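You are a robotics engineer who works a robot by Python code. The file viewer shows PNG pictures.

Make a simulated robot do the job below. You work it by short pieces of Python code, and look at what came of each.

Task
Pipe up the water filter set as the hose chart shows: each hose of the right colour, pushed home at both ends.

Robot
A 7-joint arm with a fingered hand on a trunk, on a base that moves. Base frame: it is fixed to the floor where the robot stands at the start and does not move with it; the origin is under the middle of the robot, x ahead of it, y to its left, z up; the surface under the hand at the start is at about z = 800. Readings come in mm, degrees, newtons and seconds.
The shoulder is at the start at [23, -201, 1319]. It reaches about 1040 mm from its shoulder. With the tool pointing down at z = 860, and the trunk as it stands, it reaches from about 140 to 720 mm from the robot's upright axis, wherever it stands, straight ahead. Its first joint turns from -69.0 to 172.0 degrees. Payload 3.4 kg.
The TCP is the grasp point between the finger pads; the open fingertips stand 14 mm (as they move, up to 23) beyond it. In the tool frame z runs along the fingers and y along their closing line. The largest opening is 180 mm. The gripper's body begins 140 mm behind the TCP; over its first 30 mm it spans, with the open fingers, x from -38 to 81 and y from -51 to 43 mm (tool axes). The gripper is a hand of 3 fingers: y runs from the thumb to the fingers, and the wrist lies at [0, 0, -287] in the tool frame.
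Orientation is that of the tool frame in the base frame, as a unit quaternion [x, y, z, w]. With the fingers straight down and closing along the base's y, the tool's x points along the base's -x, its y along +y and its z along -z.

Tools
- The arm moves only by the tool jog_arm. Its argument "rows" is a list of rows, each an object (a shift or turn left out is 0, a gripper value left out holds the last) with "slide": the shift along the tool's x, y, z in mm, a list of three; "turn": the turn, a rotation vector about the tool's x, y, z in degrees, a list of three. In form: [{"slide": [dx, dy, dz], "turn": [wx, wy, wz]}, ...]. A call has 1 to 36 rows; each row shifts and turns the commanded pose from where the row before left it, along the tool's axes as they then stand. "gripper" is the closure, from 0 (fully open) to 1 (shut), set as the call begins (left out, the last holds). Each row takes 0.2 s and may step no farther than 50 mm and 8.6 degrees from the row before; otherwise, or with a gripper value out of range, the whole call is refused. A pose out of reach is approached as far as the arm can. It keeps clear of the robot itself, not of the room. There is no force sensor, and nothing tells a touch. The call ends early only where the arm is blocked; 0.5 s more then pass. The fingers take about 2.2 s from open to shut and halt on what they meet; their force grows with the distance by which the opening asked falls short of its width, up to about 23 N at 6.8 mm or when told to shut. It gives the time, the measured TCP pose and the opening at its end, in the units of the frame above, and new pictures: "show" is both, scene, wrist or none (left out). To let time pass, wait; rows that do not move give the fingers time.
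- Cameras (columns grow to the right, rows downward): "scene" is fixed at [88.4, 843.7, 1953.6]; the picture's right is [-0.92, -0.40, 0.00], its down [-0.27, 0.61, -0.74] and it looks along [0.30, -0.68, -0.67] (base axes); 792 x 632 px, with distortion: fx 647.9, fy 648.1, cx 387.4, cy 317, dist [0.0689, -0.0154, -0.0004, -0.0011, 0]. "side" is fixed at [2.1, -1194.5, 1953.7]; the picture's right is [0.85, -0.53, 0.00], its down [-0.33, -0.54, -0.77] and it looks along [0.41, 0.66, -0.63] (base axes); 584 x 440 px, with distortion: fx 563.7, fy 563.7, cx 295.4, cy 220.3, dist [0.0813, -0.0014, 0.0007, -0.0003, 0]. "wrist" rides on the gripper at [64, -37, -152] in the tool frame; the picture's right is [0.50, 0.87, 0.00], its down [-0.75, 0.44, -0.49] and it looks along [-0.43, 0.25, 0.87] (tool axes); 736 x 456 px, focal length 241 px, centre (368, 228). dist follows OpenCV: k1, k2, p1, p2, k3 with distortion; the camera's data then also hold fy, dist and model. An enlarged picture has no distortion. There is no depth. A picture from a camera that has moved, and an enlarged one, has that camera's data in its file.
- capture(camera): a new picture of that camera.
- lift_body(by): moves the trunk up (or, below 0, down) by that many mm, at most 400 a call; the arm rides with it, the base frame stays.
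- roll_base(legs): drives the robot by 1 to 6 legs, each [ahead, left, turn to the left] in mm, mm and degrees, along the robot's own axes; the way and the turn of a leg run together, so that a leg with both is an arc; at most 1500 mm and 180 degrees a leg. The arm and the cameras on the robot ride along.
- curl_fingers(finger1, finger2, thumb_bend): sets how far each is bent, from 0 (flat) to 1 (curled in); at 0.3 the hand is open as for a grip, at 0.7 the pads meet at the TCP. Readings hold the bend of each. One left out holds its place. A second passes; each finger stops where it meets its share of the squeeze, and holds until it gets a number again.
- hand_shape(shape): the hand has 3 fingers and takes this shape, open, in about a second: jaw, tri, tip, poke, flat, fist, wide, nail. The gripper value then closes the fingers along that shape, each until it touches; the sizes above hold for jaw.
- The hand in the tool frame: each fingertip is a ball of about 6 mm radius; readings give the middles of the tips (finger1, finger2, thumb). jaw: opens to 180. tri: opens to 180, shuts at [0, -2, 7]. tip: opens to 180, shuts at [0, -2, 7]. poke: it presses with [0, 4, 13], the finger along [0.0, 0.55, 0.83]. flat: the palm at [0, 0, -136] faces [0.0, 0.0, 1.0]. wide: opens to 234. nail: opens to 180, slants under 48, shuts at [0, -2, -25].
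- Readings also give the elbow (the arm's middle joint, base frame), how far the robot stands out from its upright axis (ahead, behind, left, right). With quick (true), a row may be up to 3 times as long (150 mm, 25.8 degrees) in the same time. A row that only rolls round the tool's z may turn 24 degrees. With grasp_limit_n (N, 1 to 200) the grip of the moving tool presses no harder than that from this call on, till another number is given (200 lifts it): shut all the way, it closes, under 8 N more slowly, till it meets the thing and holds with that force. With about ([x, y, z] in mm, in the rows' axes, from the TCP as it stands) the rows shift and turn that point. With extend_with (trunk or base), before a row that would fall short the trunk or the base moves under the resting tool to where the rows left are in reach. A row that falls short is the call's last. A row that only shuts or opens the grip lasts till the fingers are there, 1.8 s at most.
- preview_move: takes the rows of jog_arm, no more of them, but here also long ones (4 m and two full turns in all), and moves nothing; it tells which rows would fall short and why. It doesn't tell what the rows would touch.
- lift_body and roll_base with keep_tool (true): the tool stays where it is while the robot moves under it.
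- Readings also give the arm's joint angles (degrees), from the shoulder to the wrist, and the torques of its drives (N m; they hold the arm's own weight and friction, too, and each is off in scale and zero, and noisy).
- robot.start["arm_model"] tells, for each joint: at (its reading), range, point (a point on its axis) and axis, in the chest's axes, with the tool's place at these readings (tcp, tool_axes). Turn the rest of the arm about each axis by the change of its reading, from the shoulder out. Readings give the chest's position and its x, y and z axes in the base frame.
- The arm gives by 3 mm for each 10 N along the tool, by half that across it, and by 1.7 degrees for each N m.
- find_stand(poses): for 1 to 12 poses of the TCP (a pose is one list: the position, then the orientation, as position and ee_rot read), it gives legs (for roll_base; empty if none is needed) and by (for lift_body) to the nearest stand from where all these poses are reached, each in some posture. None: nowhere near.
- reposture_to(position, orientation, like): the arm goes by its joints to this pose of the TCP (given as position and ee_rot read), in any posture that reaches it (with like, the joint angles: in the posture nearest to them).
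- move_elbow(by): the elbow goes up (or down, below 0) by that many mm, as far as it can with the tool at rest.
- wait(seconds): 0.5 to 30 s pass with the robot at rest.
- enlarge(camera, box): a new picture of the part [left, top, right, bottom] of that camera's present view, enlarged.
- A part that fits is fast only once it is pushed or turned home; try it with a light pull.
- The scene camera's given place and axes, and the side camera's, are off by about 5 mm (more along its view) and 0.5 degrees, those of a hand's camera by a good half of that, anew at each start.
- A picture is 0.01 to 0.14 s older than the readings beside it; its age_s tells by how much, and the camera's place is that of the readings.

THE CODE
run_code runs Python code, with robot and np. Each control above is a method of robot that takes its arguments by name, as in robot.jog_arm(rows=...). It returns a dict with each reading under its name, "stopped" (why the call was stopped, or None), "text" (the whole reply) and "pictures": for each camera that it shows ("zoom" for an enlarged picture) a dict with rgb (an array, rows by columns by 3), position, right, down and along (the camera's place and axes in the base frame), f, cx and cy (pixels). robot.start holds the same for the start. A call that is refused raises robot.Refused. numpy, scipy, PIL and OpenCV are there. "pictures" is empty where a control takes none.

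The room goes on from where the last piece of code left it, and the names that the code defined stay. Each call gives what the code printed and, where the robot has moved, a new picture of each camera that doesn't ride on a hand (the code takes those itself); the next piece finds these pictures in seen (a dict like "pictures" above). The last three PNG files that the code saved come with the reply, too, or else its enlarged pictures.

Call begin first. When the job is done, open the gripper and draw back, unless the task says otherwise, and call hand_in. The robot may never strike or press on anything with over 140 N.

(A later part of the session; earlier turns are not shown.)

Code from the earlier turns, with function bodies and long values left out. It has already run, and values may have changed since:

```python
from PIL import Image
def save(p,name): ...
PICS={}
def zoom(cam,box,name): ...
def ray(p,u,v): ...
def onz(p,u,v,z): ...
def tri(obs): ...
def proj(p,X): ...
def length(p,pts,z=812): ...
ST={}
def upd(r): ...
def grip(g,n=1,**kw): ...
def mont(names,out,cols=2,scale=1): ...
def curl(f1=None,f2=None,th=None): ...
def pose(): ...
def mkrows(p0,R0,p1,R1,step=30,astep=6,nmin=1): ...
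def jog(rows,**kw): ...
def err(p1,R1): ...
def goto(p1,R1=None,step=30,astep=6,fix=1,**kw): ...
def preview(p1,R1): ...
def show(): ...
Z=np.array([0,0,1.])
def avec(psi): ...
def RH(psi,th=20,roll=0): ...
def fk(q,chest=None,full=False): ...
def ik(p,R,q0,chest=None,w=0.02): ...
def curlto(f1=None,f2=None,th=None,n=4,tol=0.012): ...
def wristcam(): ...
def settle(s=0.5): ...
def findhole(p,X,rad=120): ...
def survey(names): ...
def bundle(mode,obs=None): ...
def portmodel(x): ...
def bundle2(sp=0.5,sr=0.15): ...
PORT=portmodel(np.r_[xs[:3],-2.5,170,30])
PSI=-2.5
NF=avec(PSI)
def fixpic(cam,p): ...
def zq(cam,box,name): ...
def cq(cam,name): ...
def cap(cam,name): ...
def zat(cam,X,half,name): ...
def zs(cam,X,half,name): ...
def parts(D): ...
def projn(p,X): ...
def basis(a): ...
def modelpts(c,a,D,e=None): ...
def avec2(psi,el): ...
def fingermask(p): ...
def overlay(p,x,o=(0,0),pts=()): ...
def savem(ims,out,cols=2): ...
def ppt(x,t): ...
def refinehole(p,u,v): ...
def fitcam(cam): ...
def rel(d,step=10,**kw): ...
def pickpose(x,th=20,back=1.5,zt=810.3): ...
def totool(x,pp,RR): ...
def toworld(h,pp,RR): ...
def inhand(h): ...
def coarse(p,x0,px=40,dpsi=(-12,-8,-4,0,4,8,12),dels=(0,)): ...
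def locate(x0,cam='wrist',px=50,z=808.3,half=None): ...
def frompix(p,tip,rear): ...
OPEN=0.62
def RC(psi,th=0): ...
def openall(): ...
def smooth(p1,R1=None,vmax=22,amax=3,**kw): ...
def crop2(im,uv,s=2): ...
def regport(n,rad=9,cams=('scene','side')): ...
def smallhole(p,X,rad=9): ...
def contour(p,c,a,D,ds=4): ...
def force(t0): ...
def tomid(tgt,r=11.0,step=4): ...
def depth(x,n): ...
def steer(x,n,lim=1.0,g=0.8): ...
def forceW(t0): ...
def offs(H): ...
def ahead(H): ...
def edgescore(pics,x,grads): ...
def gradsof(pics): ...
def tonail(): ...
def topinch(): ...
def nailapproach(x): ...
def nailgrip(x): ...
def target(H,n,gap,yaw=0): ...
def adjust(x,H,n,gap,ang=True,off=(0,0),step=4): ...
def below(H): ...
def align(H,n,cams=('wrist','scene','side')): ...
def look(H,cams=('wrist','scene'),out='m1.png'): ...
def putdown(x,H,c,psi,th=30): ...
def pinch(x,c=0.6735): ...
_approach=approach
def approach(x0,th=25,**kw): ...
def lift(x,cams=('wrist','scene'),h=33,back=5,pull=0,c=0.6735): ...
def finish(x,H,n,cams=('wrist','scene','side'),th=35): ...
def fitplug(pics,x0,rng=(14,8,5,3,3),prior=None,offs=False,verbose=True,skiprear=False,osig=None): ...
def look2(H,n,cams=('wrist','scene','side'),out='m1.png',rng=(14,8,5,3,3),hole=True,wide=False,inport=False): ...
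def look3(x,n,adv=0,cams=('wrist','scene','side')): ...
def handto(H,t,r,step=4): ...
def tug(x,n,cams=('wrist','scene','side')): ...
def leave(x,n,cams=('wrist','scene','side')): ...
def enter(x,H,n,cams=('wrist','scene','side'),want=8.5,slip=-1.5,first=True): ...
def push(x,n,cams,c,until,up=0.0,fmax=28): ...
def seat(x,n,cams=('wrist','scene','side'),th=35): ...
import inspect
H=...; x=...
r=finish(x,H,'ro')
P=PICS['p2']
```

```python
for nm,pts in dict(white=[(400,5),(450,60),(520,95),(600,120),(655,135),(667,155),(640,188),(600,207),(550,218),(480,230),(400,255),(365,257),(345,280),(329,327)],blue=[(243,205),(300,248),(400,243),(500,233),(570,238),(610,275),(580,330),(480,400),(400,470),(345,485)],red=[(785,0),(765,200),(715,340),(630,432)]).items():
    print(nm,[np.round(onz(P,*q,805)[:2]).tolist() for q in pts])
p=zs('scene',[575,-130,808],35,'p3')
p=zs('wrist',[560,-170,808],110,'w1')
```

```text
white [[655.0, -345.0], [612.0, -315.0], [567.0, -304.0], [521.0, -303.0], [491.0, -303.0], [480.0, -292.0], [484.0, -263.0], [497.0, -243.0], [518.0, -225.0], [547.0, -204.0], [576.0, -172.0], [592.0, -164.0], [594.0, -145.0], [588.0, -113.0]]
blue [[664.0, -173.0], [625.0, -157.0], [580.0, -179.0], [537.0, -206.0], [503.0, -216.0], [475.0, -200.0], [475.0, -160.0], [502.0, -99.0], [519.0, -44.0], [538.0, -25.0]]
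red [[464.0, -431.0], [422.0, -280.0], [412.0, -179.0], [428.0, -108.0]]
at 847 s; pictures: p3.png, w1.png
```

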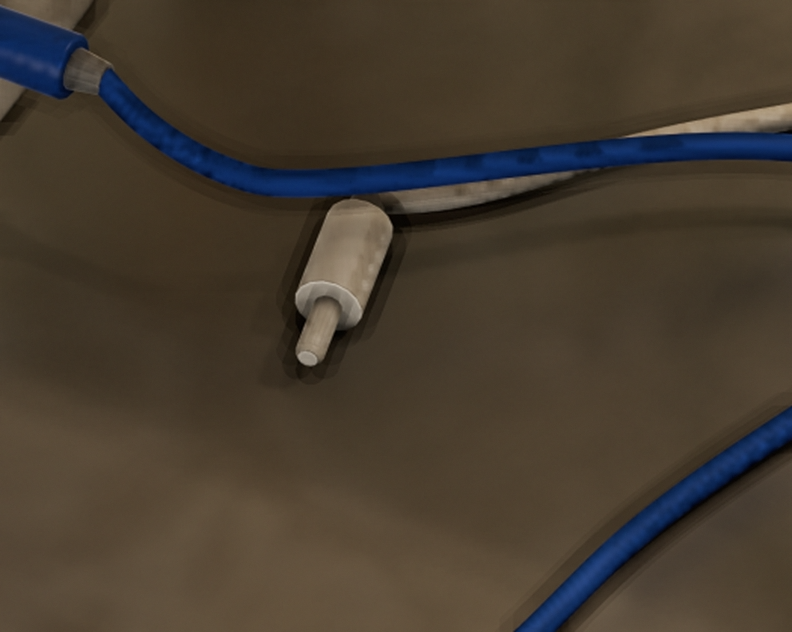

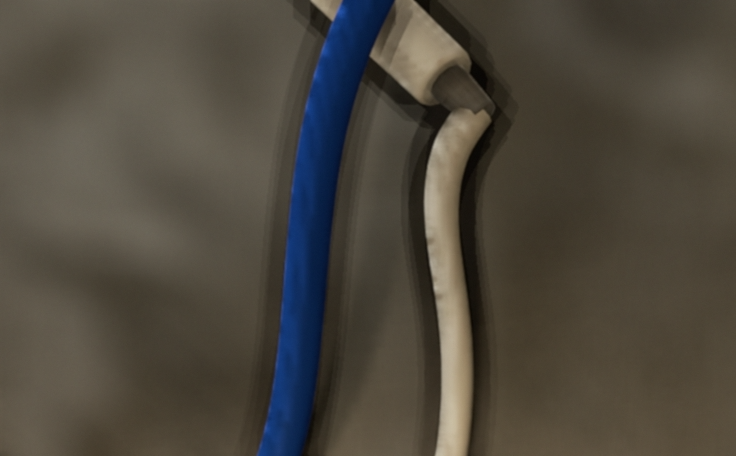

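```python
curl(1.0,OPEN,OPEN)
Rk=RH(35,20)
goto(np.array([508,-236,850.]),Rk)
settle()
p,R=pose(); print(p,ST['fingertips'])
tips=[p+R@np.array(t) for t in ST['fingertips']];print(np.round(tips,1))
p=zs('wrist',[520,-225,805],70,'w1')
p=zs('scene',[530,-210,808],70,'p2')
```

```text
[ 507.7 -235.8  849.7] [[-37.1, -22.2, -69.9], [-21.2, 12.1, 6.8], [0.3, -25.2, 6.6]]
[[ 454.6 -272.6  900.5]
 [ 512.3 -258.3  839. ]
 [ 487.4 -223.2  839.4]]
at 851 s; pictures: scene, side, w1.png, p2.png
```

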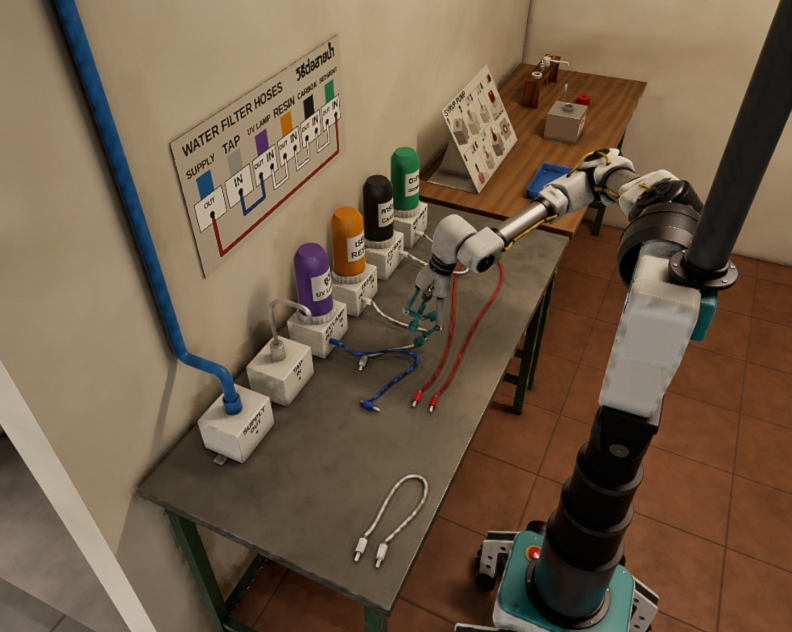

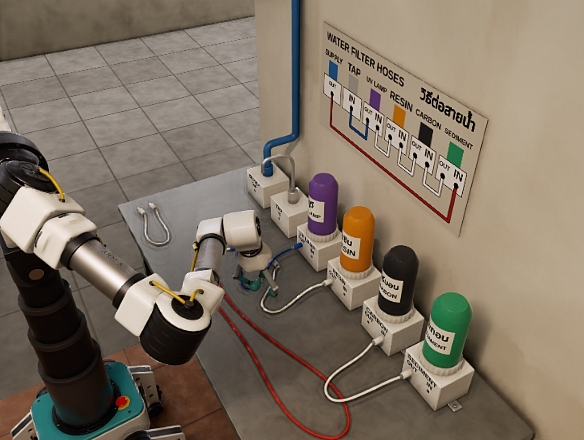

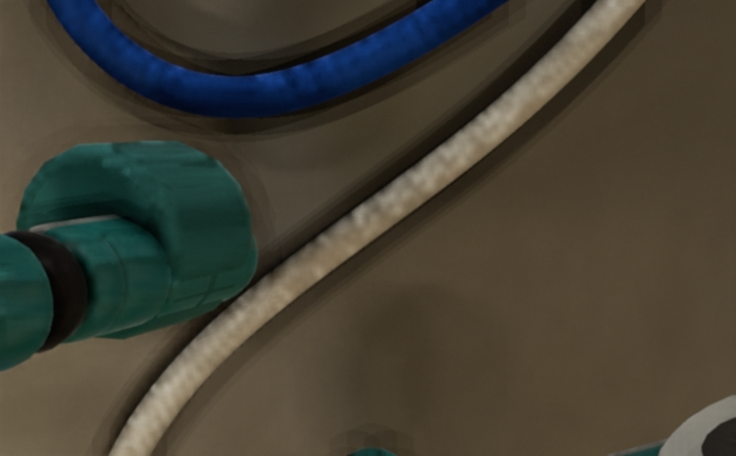

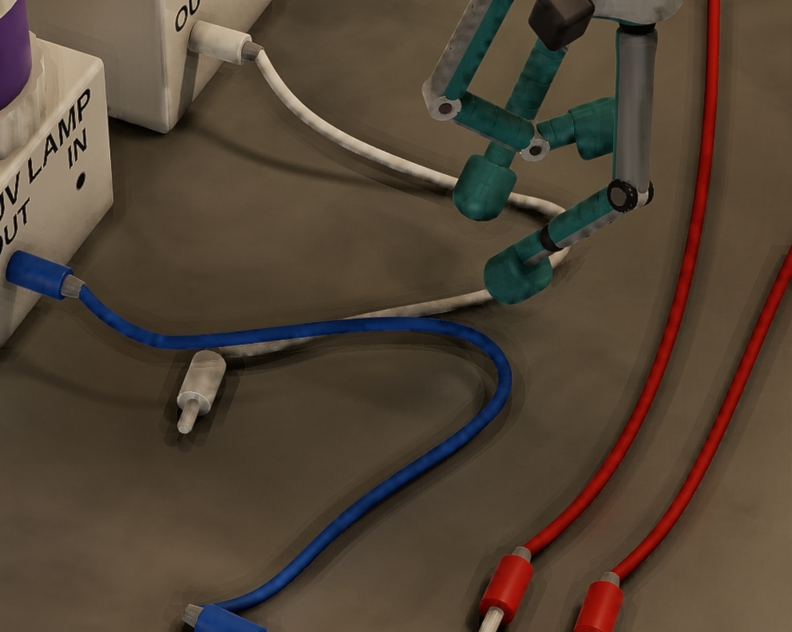

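```python
goto(np.array([508,-236,818.5]),Rk,step=10)
curl(1.0,0.69,0.69)
print(ST['fingertips'])
smooth(np.array([482,-256,820.]),RH(28,20),vmax=12)
smooth(np.array([488,-256,820.]),RH(2,20),vmax=12)
settle()
p=zs('wrist',[550,-225,805],110,'w1')
p=zs('scene',[550,-210,808],80,'p2')
```

```text
[[-37.1, -22.2, -69.9], [-7.3, 4.1, 6.8], [0.2, -15.5, 8.5]]
at 859 s; pictures: scene, side, w1.png, p2.png
```

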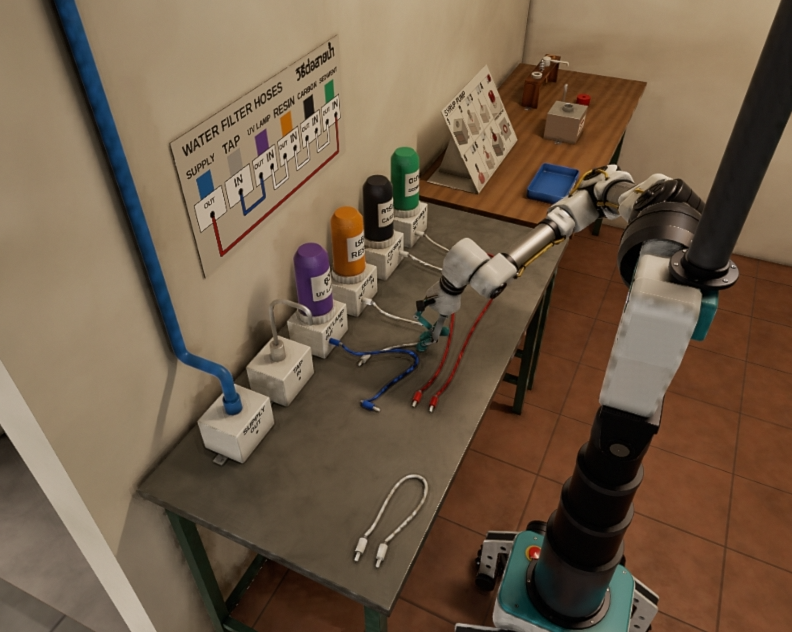

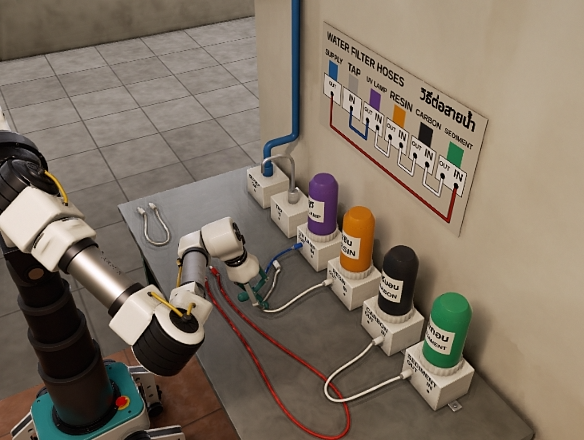

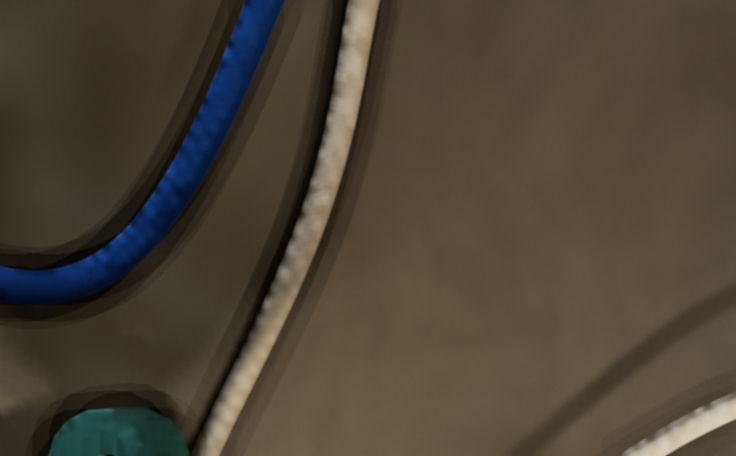

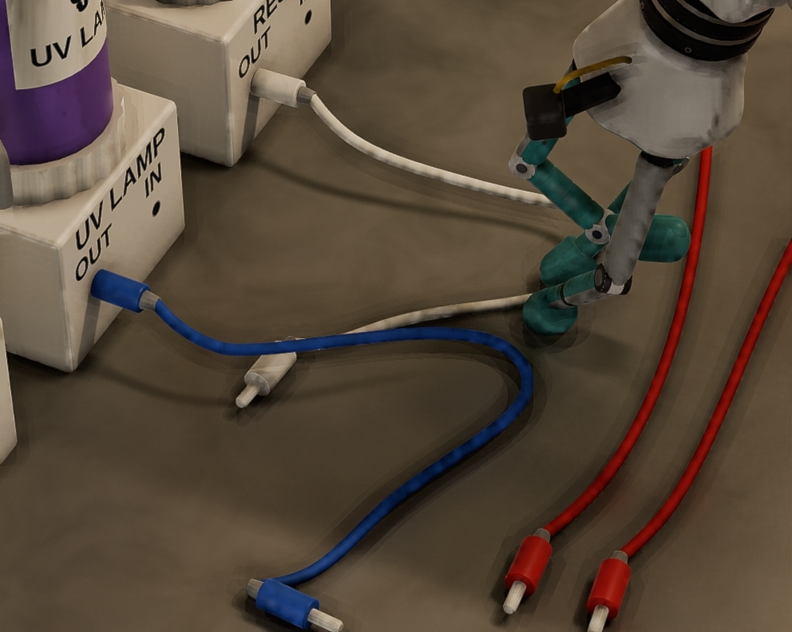

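```python
curl(1.0,0.668,0.668)
smooth(np.array([520,-240,819.]),RH(10,20),vmax=12)
smooth(np.array([555,-245,819.]),RH(0,20),vmax=10)
settle()
p=zs('wrist',[590,-215,805],110,'w1')
p=zs('scene',[550,-210,808],80,'p2')
```

```text
at 864 s; pictures: scene, side, w1.png, p2.png
```

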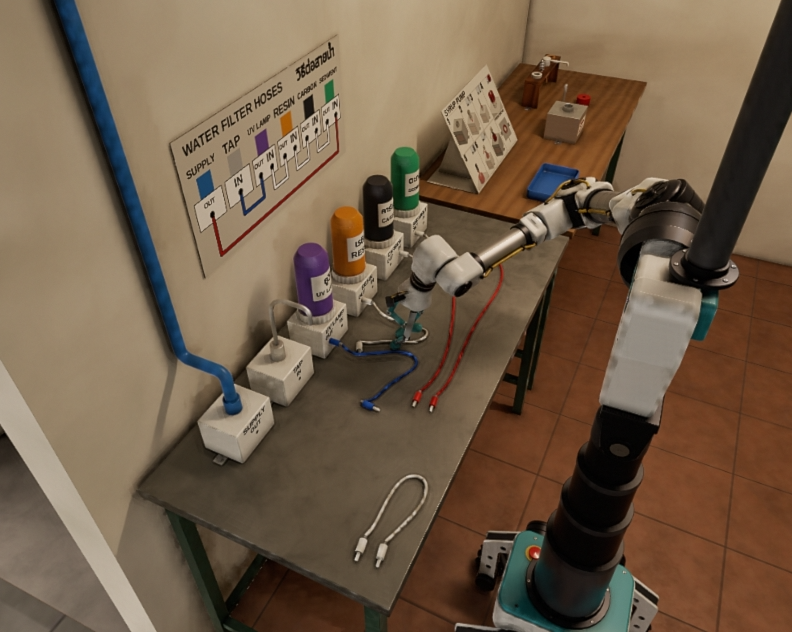

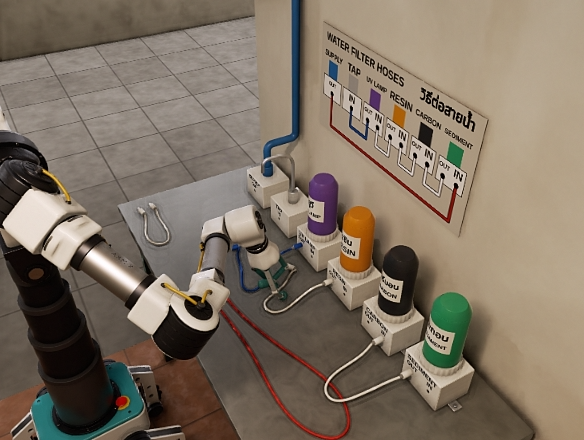

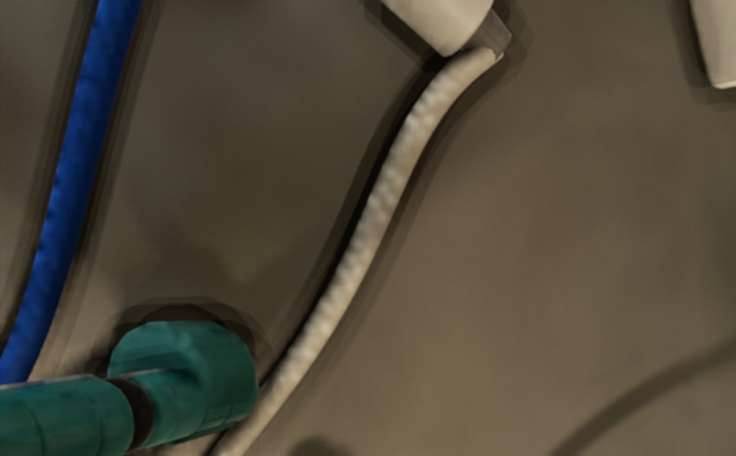

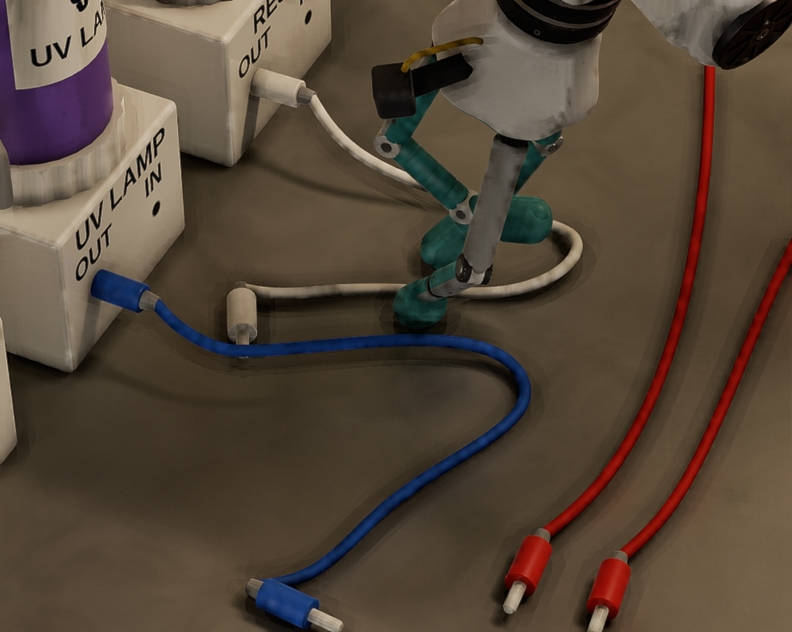

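```python
p,R=pose()
goto(np.array([p[0]+8,p[1],817.]),R,step=5)
curl(1.0,0.705,0.705)
print(ST['fingertips'])
smooth(np.array([505,-248,819.]),RH(0,20),vmax=10)
settle()
print(ST['fingertips'])
p=zs('wrist',[570,-215,805],110,'w1')
p=zs('scene',[550,-210,808],80,'p2')
```

```text
[[-37.1, -22.2, -69.9], [-5.7, 6.0, 7.6], [0.7, -2.5, 8.1]]
[[-37.1, -22.2, -69.9], [-6.7, 16.2, 9.1], [-0.3, 7.1, 9.9]]
at 871 s; pictures: scene, side, w1.png, p2.png
```

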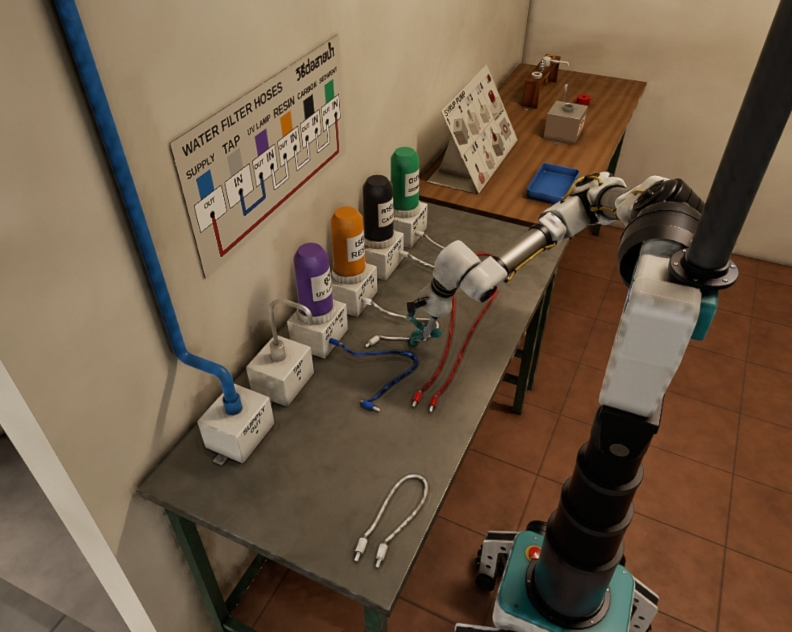

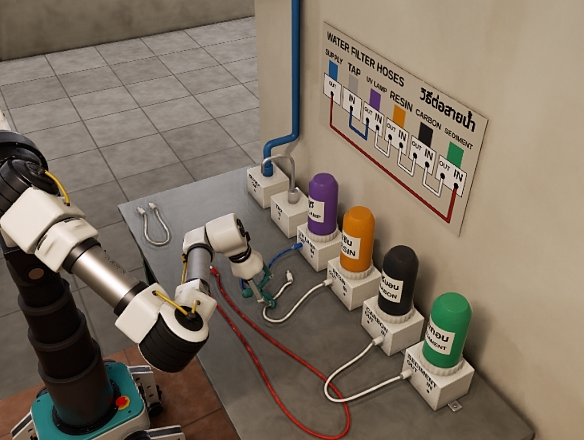

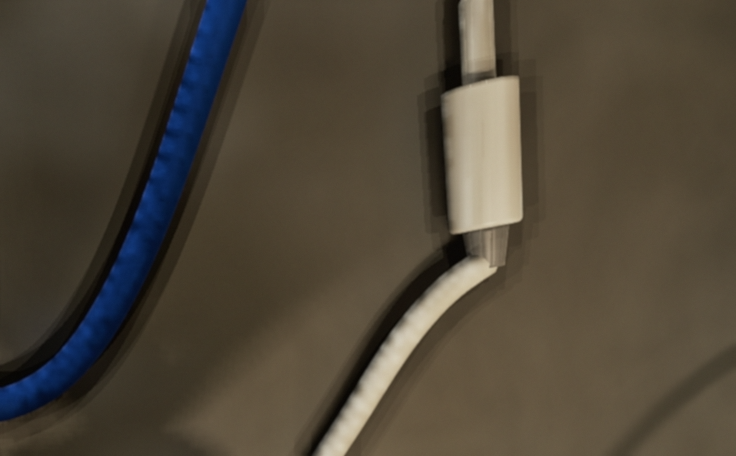

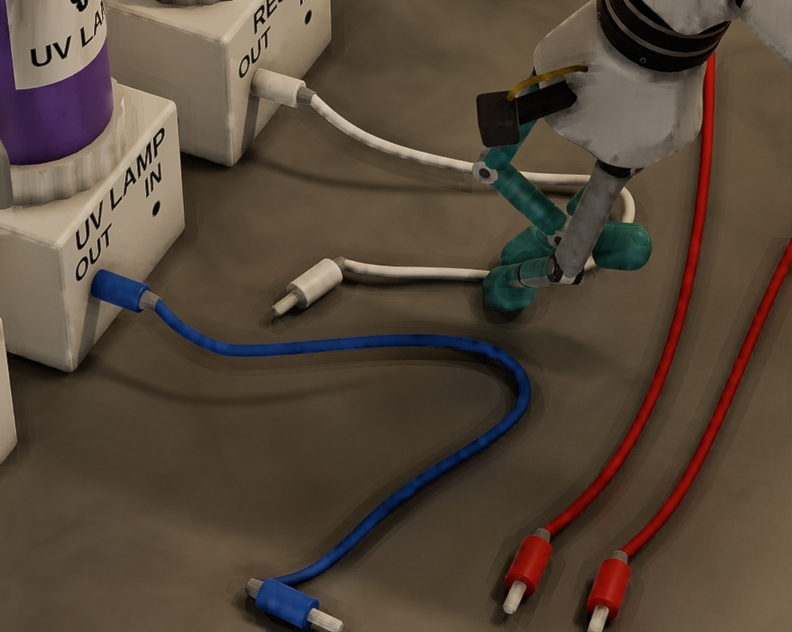

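```python
curl(1.0,OPEN,OPEN)
rel(Z*45,step=15)
p=zs('scene',[550,-210,808],80,'p2')
x=frompix(PICS['p2'],(275,311),(345,260)); print(x)
goto(np.array([x[0]-3,x[1]-3,862.]),RH(x[3],27))
x=approach(x,th=27,back=4,hover=35)
print(x)
```

```text
[ 597.03 -217.05  808.3    68.75   -2.  ]
fit [1205.71  721.12  808.3    48.91   -2.  ] n [0] rms 0.0
STOPPED stopped in row 17: the arm was blocked; the commanded pose is now the measured one
fit [1189.78  708.69  808.3    36.91   -2.  ] n [0] rms 0.0
to go [520.07 805.66 -15.24] yaw err [  1.83   1.95 -24.37]
[1189.78  708.69  808.3    36.91   -2.  ]
at 884 s; pictures: scene, side, p2.png
```

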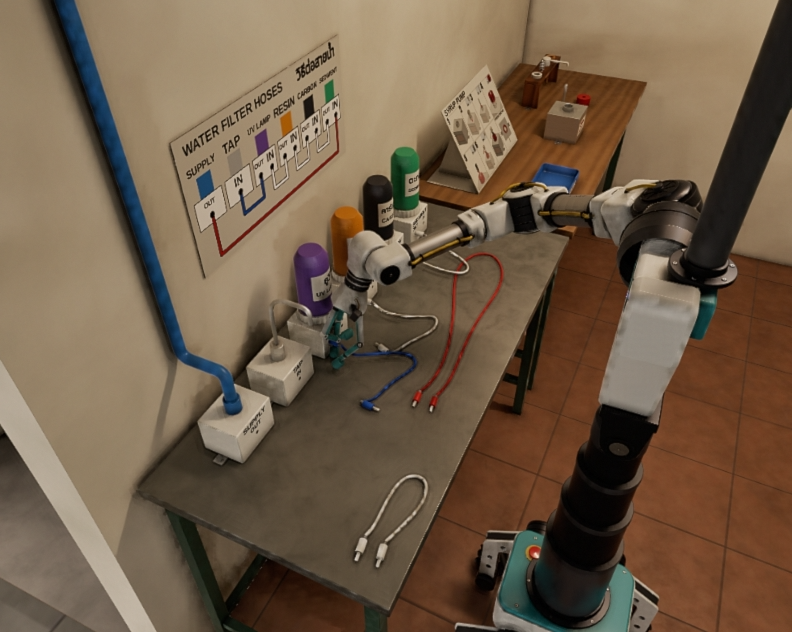

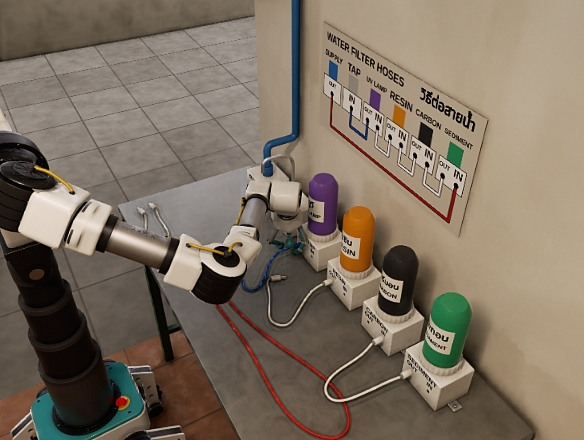

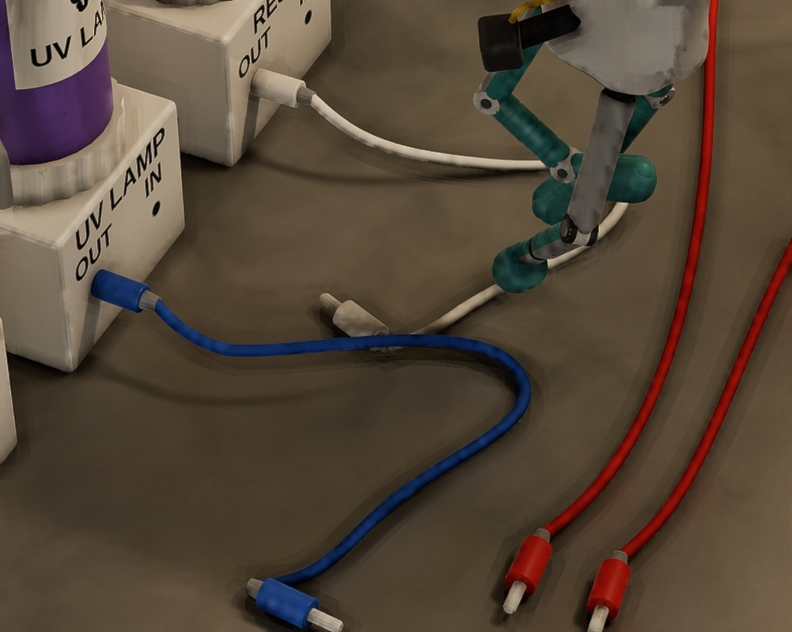

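```python
p,R=pose(); print(p,R,ST['joint torques'],ST['fingertips'])
print([np.round(p+R@np.array(t),0) for t in ST['fingertips']])
q=zs('scene',[660,-130,880],90,'p2')
q=zs('side',[660,-130,880],70,'p3')
q=cap('wrist')
from PIL import Image
Image.fromarray(q['rgb'] if isinstance(q,dict) else PICS['wrist']['rgb']).save('w1.png')
```

```text
[669.7 -97.4 834.1] [[-0.08  0.96  0.25]
 [ 0.93 -0.02  0.38]
 [ 0.37  0.27 -0.89]] [26.05, -2.68, 11.8, 8.08, -0.57, 3.43, -0.36] [[-37.1, -22.2, -69.9], [-34.2, -10.0, 7.1], [-0.2, -24.1, 8.8]]
[array([ 634., -158.,  877.]), array([ 665., -126.,  813.]), array([649., -94., 820.])]
Traceback (most recent call last):
  File "code96", line 5, in <module>
    q=cap('wrist')
TypeError: cap() missing 1 required positional argument: 'name'
at 884 s; pictures: p2.png, p3.png
```

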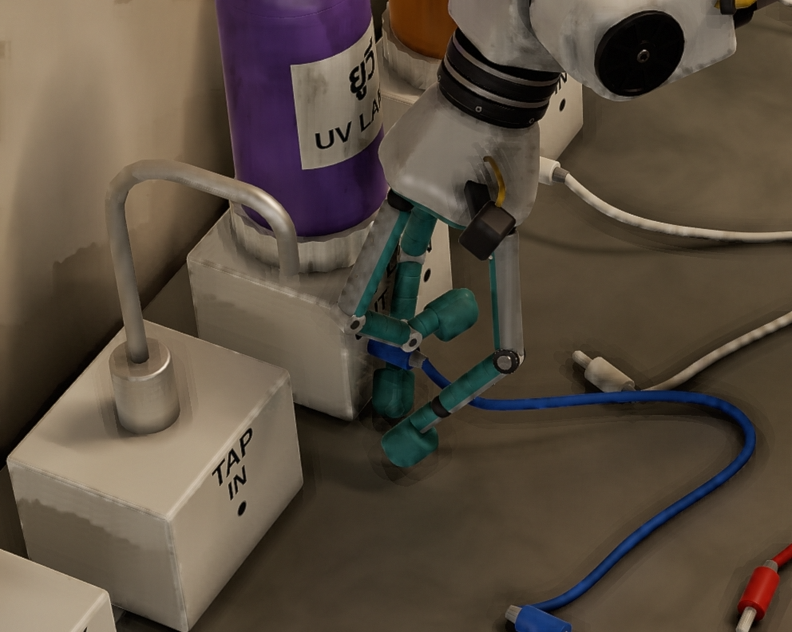

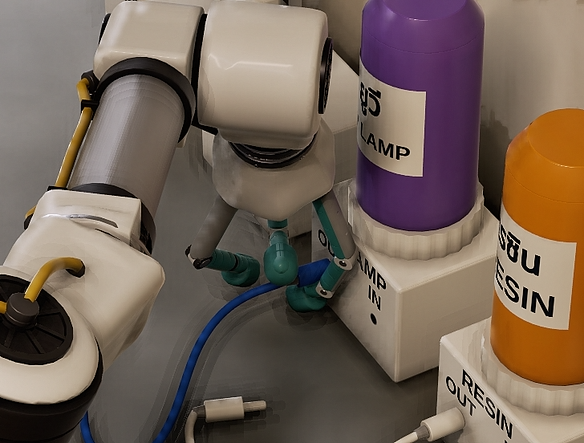

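```python
p,R=pose()
goto(p+np.array([-16,-27,0.]),R,step=5,fix=0)
settle()
p,R=pose(); print(p,ST['joint torques'],ST['fingertips'])
print([np.round(p+R@np.array(t),0) for t in ST['fingertips']])
q=zs('scene',[660,-130,860],60,'p2')
q=zs('side',[660,-130,860],50,'p3')
```

```text
[ 656.2 -119.2  834.8] [24.07, 3.62, 10.56, 5.56, -0.64, 1.17, -0.14] [[-37.1, -22.2, -69.9], [-16.3, -5.4, 6.9], [-0.2, -24.1, 8.8]]
[array([ 622., -181.,  877.]), array([ 654., -132.,  821.]), array([ 635., -116.,  821.])]
at 886 s; pictures: scene, side, p2.png, p3.png
```

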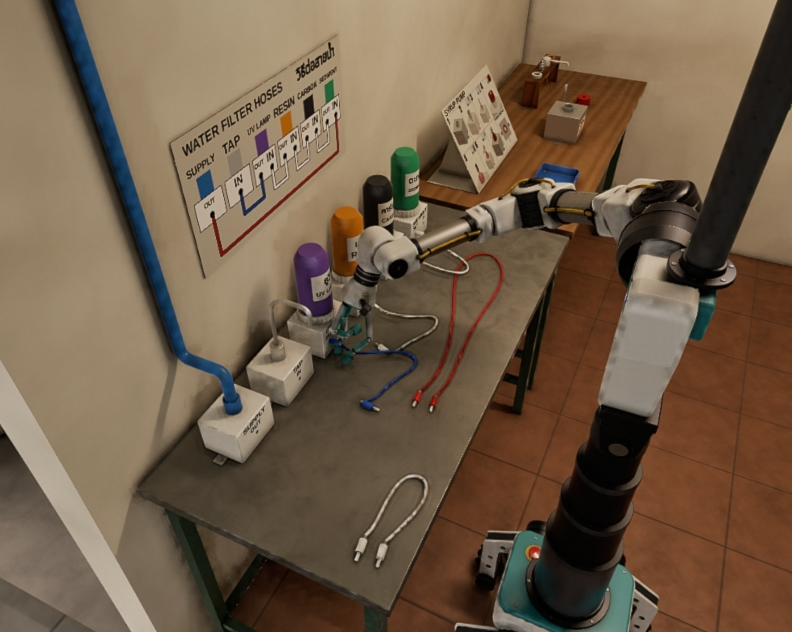

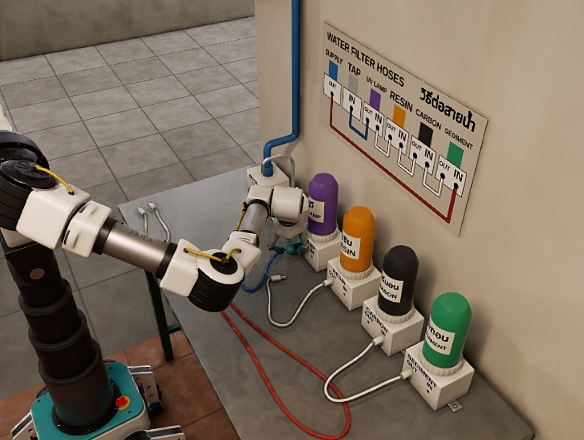

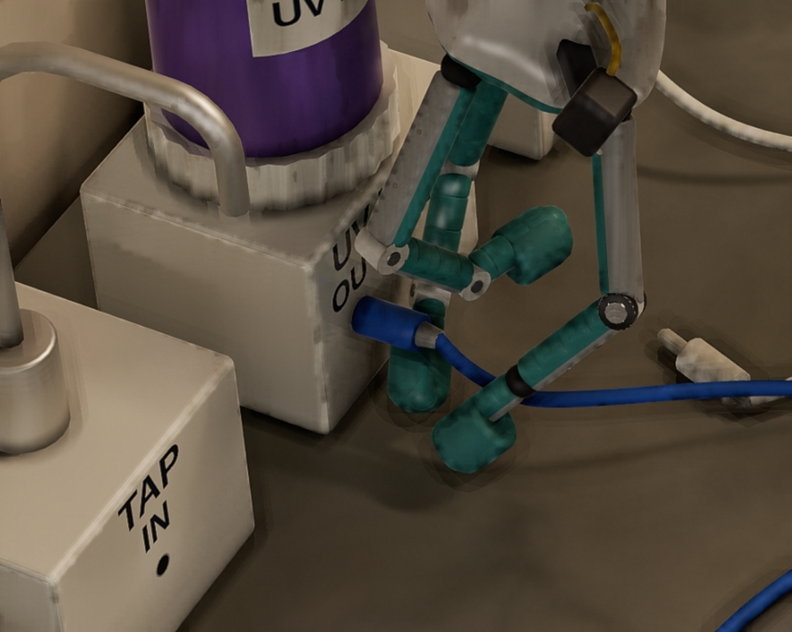

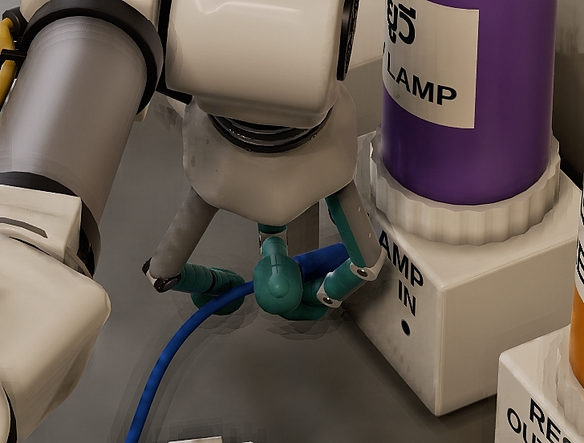

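```python
p,R=pose()
goto(p+np.array([-18,-25,0.]),R,step=5,fix=0)
p,R=pose()
goto(p+np.array([-6,-18,3.]),R,step=5,fix=0)
settle()
p,R=pose(); print(p,ST['joint torques'],ST['fingertips'])
print([np.round(p+R@np.array(t),0) for t in ST['fingertips']])
q=zs('scene',[650,-150,850],60,'p2')
q=zs('side',[650,-150,850],50,'p3')
```

```text
[ 630.8 -162.6  840.3] [20.3, 6.39, 9.23, 3.16, -1.07, 0.42, -0.14] [[-37.1, -22.2, -69.9], [-9.5, -8.4, 4.0], [0.2, -26.3, 7.8]]
[array([ 596., -224.,  883.]), array([ 625., -170.,  831.]), array([ 607., -159.,  826.])]
at 890 s; pictures: scene, side, p2.png, p3.png
```

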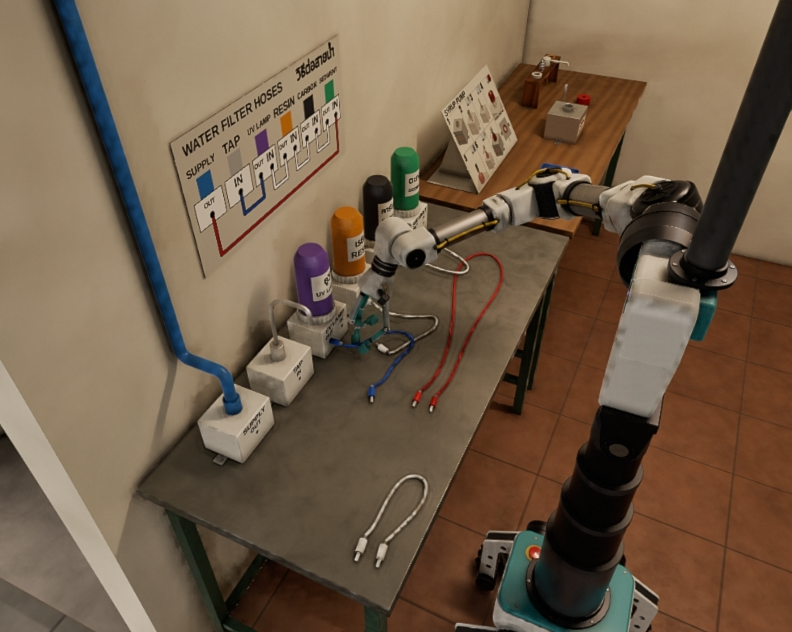

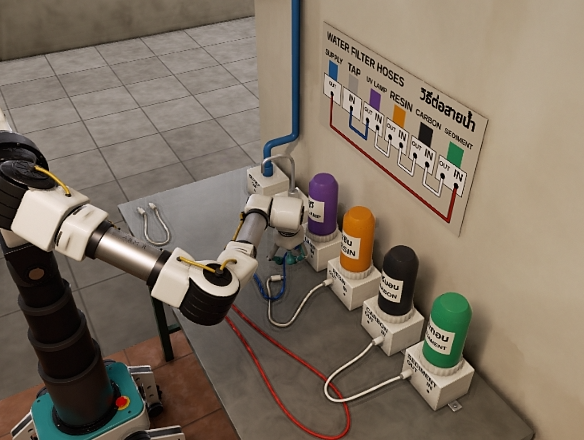

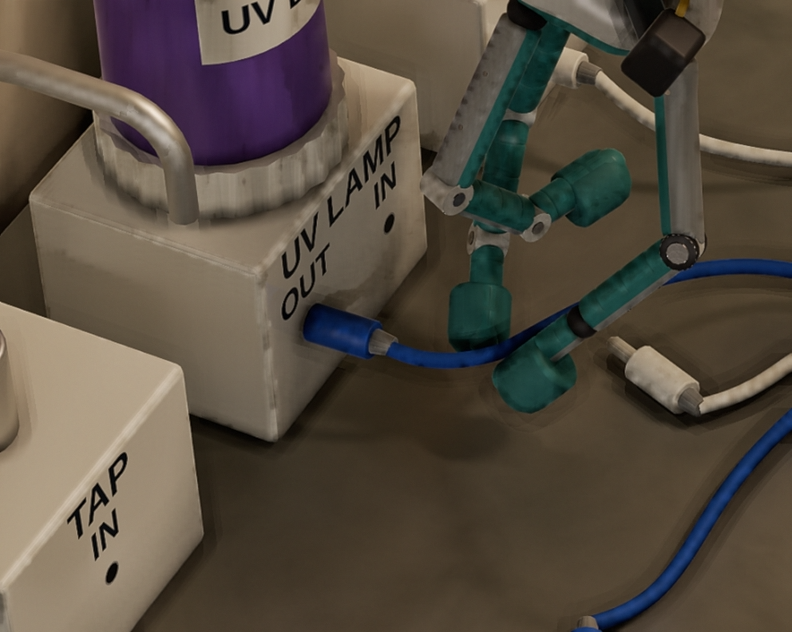

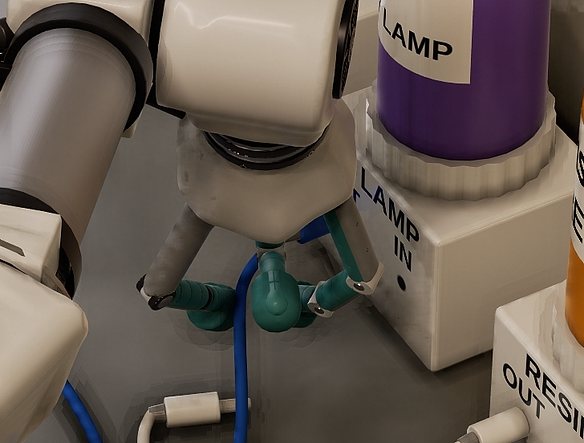

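```python
p,R=pose()
goto(p+np.array([-14,4,0.]),R,step=5,fix=0)
curl(1.0,0.60,0.60)
print(ST['fingertips'])
p,R=pose()
goto(p+np.array([-8,14,6.]),R,step=5,fix=0)
rel(Z*55,step=10)
curl(1.0,OPEN,OPEN)
print(ST['fingertips'])
goto(np.array([590,-160,910.]),RH(20,30))
settle()
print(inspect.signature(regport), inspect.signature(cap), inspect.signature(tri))
q=zs('scene',[590,-150,830],90,'p2')
xb=np.r_[PORT['uvo']-NF*12.5,PSI,0]
r=look3(xb,'uvo')
```

```text
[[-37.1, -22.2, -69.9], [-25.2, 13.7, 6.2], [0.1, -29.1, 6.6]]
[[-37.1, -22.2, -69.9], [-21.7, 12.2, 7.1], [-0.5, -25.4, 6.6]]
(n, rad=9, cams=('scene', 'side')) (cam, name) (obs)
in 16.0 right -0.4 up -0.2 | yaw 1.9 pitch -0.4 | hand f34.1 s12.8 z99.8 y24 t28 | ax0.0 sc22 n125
at 899 s; pictures: scene, side, p2.png
```

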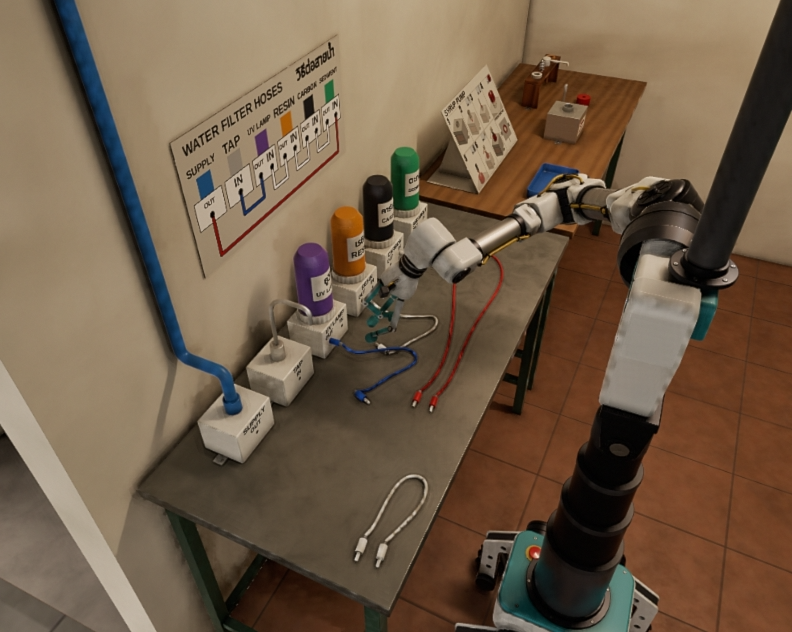

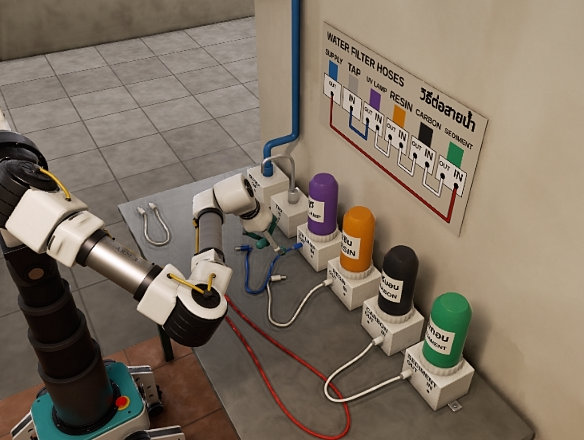

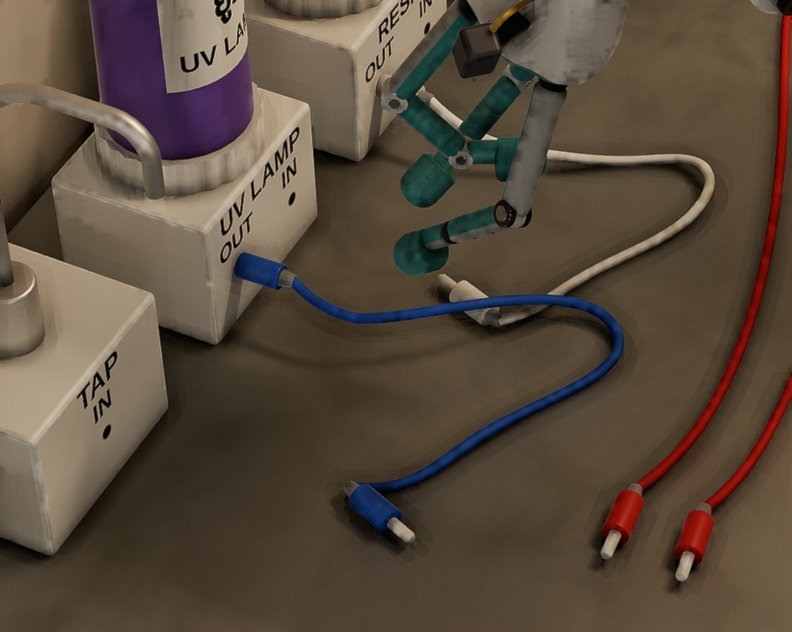

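```python
_locate0=locate; _goto0=goto; _smooth0=smooth
def guard(p1):
    p1=np.asarray(p1,float)
    d=(p1-PORT['uvo'])@NF
    if d>-6 or p1[2]<811 or not np.all(np.isfinite(p1)): raise RuntimeError('guard: target %s, %.1f from face'%(p1,d))
def goto(p1,R1=None,**kw):
    guard(p1); return _goto0(p1,R1,**kw)
def smooth(p1,R1=None,**kw):
    guard(p1); return _smooth0(p1,R1,**kw)
import io,contextlib,re
def locate(x0,*a,**kw):
    b=io.StringIO()
    with contextlib.redirect_stdout(b): x1=_locate0(x0,*a,**kw)
    s=b.getvalue(); print(s,end='')
    m=re.search(r'n \[(\d+)',s); n=int(m.group(1)) if m else 0
    if n<70 or np.linalg.norm(np.asarray(x1[:2])-np.asarray(x0[:2]))>16: raise RuntimeError('locate failed: %s n=%d'%(x1,n))
    return x1
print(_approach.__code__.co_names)
# do any helpers call goto with more positional args?
import types
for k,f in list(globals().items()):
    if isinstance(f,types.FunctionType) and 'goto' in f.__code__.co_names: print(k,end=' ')
def goto(p1,R1=None,*a,**kw):
    guard(p1); return _goto0(p1,R1,*a,**kw)
def smooth(p1,R1=None,*a,**kw):
    guard(p1); return _smooth0(p1,R1,*a,**kw)
x=frompix(PICS['p2'],(440,277),(502,323)); print(x)
q=zs('wrist',x[:3],90,'w1')
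x=locate(x)
```

```text
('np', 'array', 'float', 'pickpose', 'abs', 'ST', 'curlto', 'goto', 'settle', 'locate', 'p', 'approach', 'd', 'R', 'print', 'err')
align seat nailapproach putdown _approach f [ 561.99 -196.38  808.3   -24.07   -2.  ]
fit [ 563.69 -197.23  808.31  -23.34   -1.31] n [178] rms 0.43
at 899 s; pictures: w1.png
```

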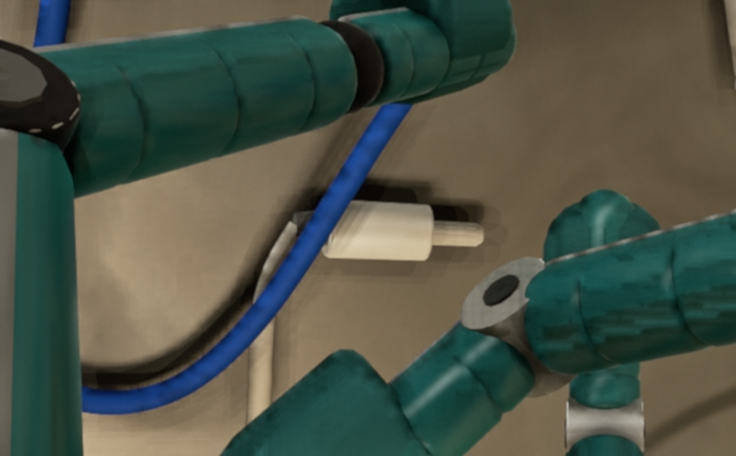

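```python
xw2=x.copy()
x=frompix(PICS['p2'],(411,539),(347,487)); print(x)
goto(np.array([550,-70,905.]),RH(75,15))
goto(np.array([x[0],x[1],865.]),RH(x[3],15))
settle()
print(ST['joint angles'])
q=zs('wrist',x[:3],70,'w1')
x=locate(x)
```

```text
[550.44 -36.   808.3  158.33  -2.  ]
[70.2, 23.6, -84.3, 85.9, 86.3, -87.8, -37.2]
fit [550.99 -37.56 808.31 156.6   -1.39] n [174] rms 0.44
at 906 s; pictures: scene, side, w1.png
```

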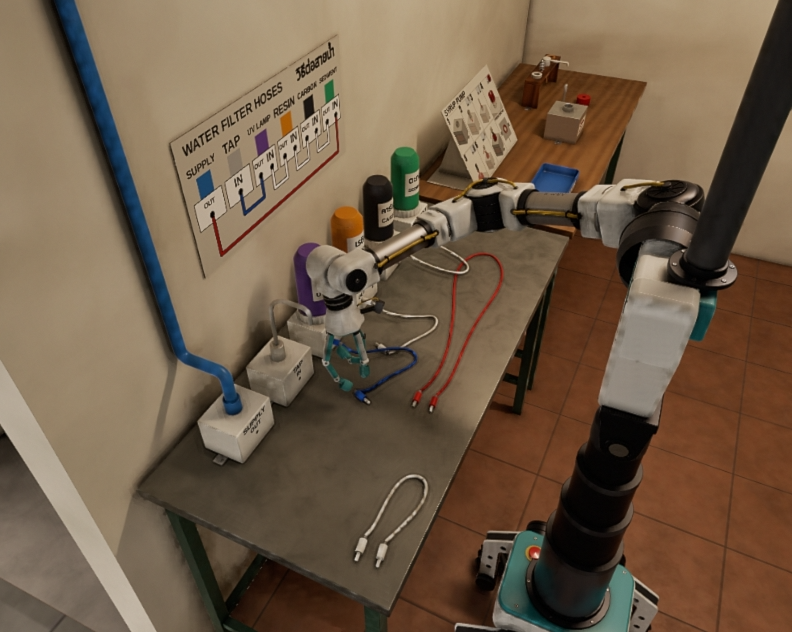

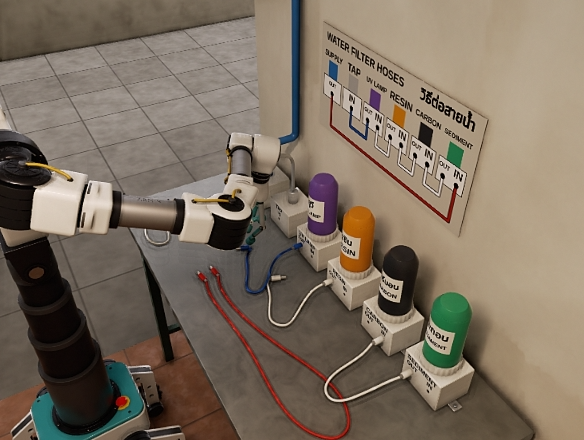

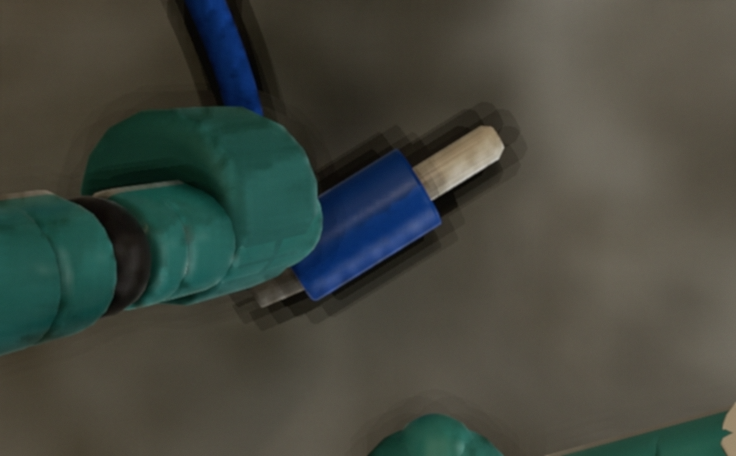

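```python
x=approach(x,th=15,back=-5,hover=30)
x,H=lift(x,back=-5,h=16)
print(lift.ok,x)
```

```text
fit [549.92 -36.29 808.31 157.15   0.11] n [165] rms 0.44
fit [551.2  -37.06 808.33 156.72  -0.42] n [196] rms 0.43
to go [  0.3   -0.58 -12.86] yaw err [ 0.1  -0.   -0.59]
closed -3.4 [540.7, -32.4, 817.1] [[-11.2, 6.9, 8.2], [-1.0, -13.6, 8.7]] [-0.6  0.2 -2.2]
  down 2 [541.6, -32.7, 816.1] [-0.1 -1.  -5. ] [[-12.0, 8.7, 7.4], [0.3, -12.7, 6.5]]
at [551.58 -34.82 809.3 ] | yaw 165.1 pitch 1.6 | hand f-13.7 s2.2 z10.0 y-5 t13 | ax0.0 sc19 n150
below 6.4 ahead -6.3 [[-12.4, 11.2, 6.1], [0.0, -14.1, 4.3]]
POOR HOLD
False [551.58 -34.82 809.3  162.56   1.55]
at 916 s; pictures: scene, side, m2.png
```

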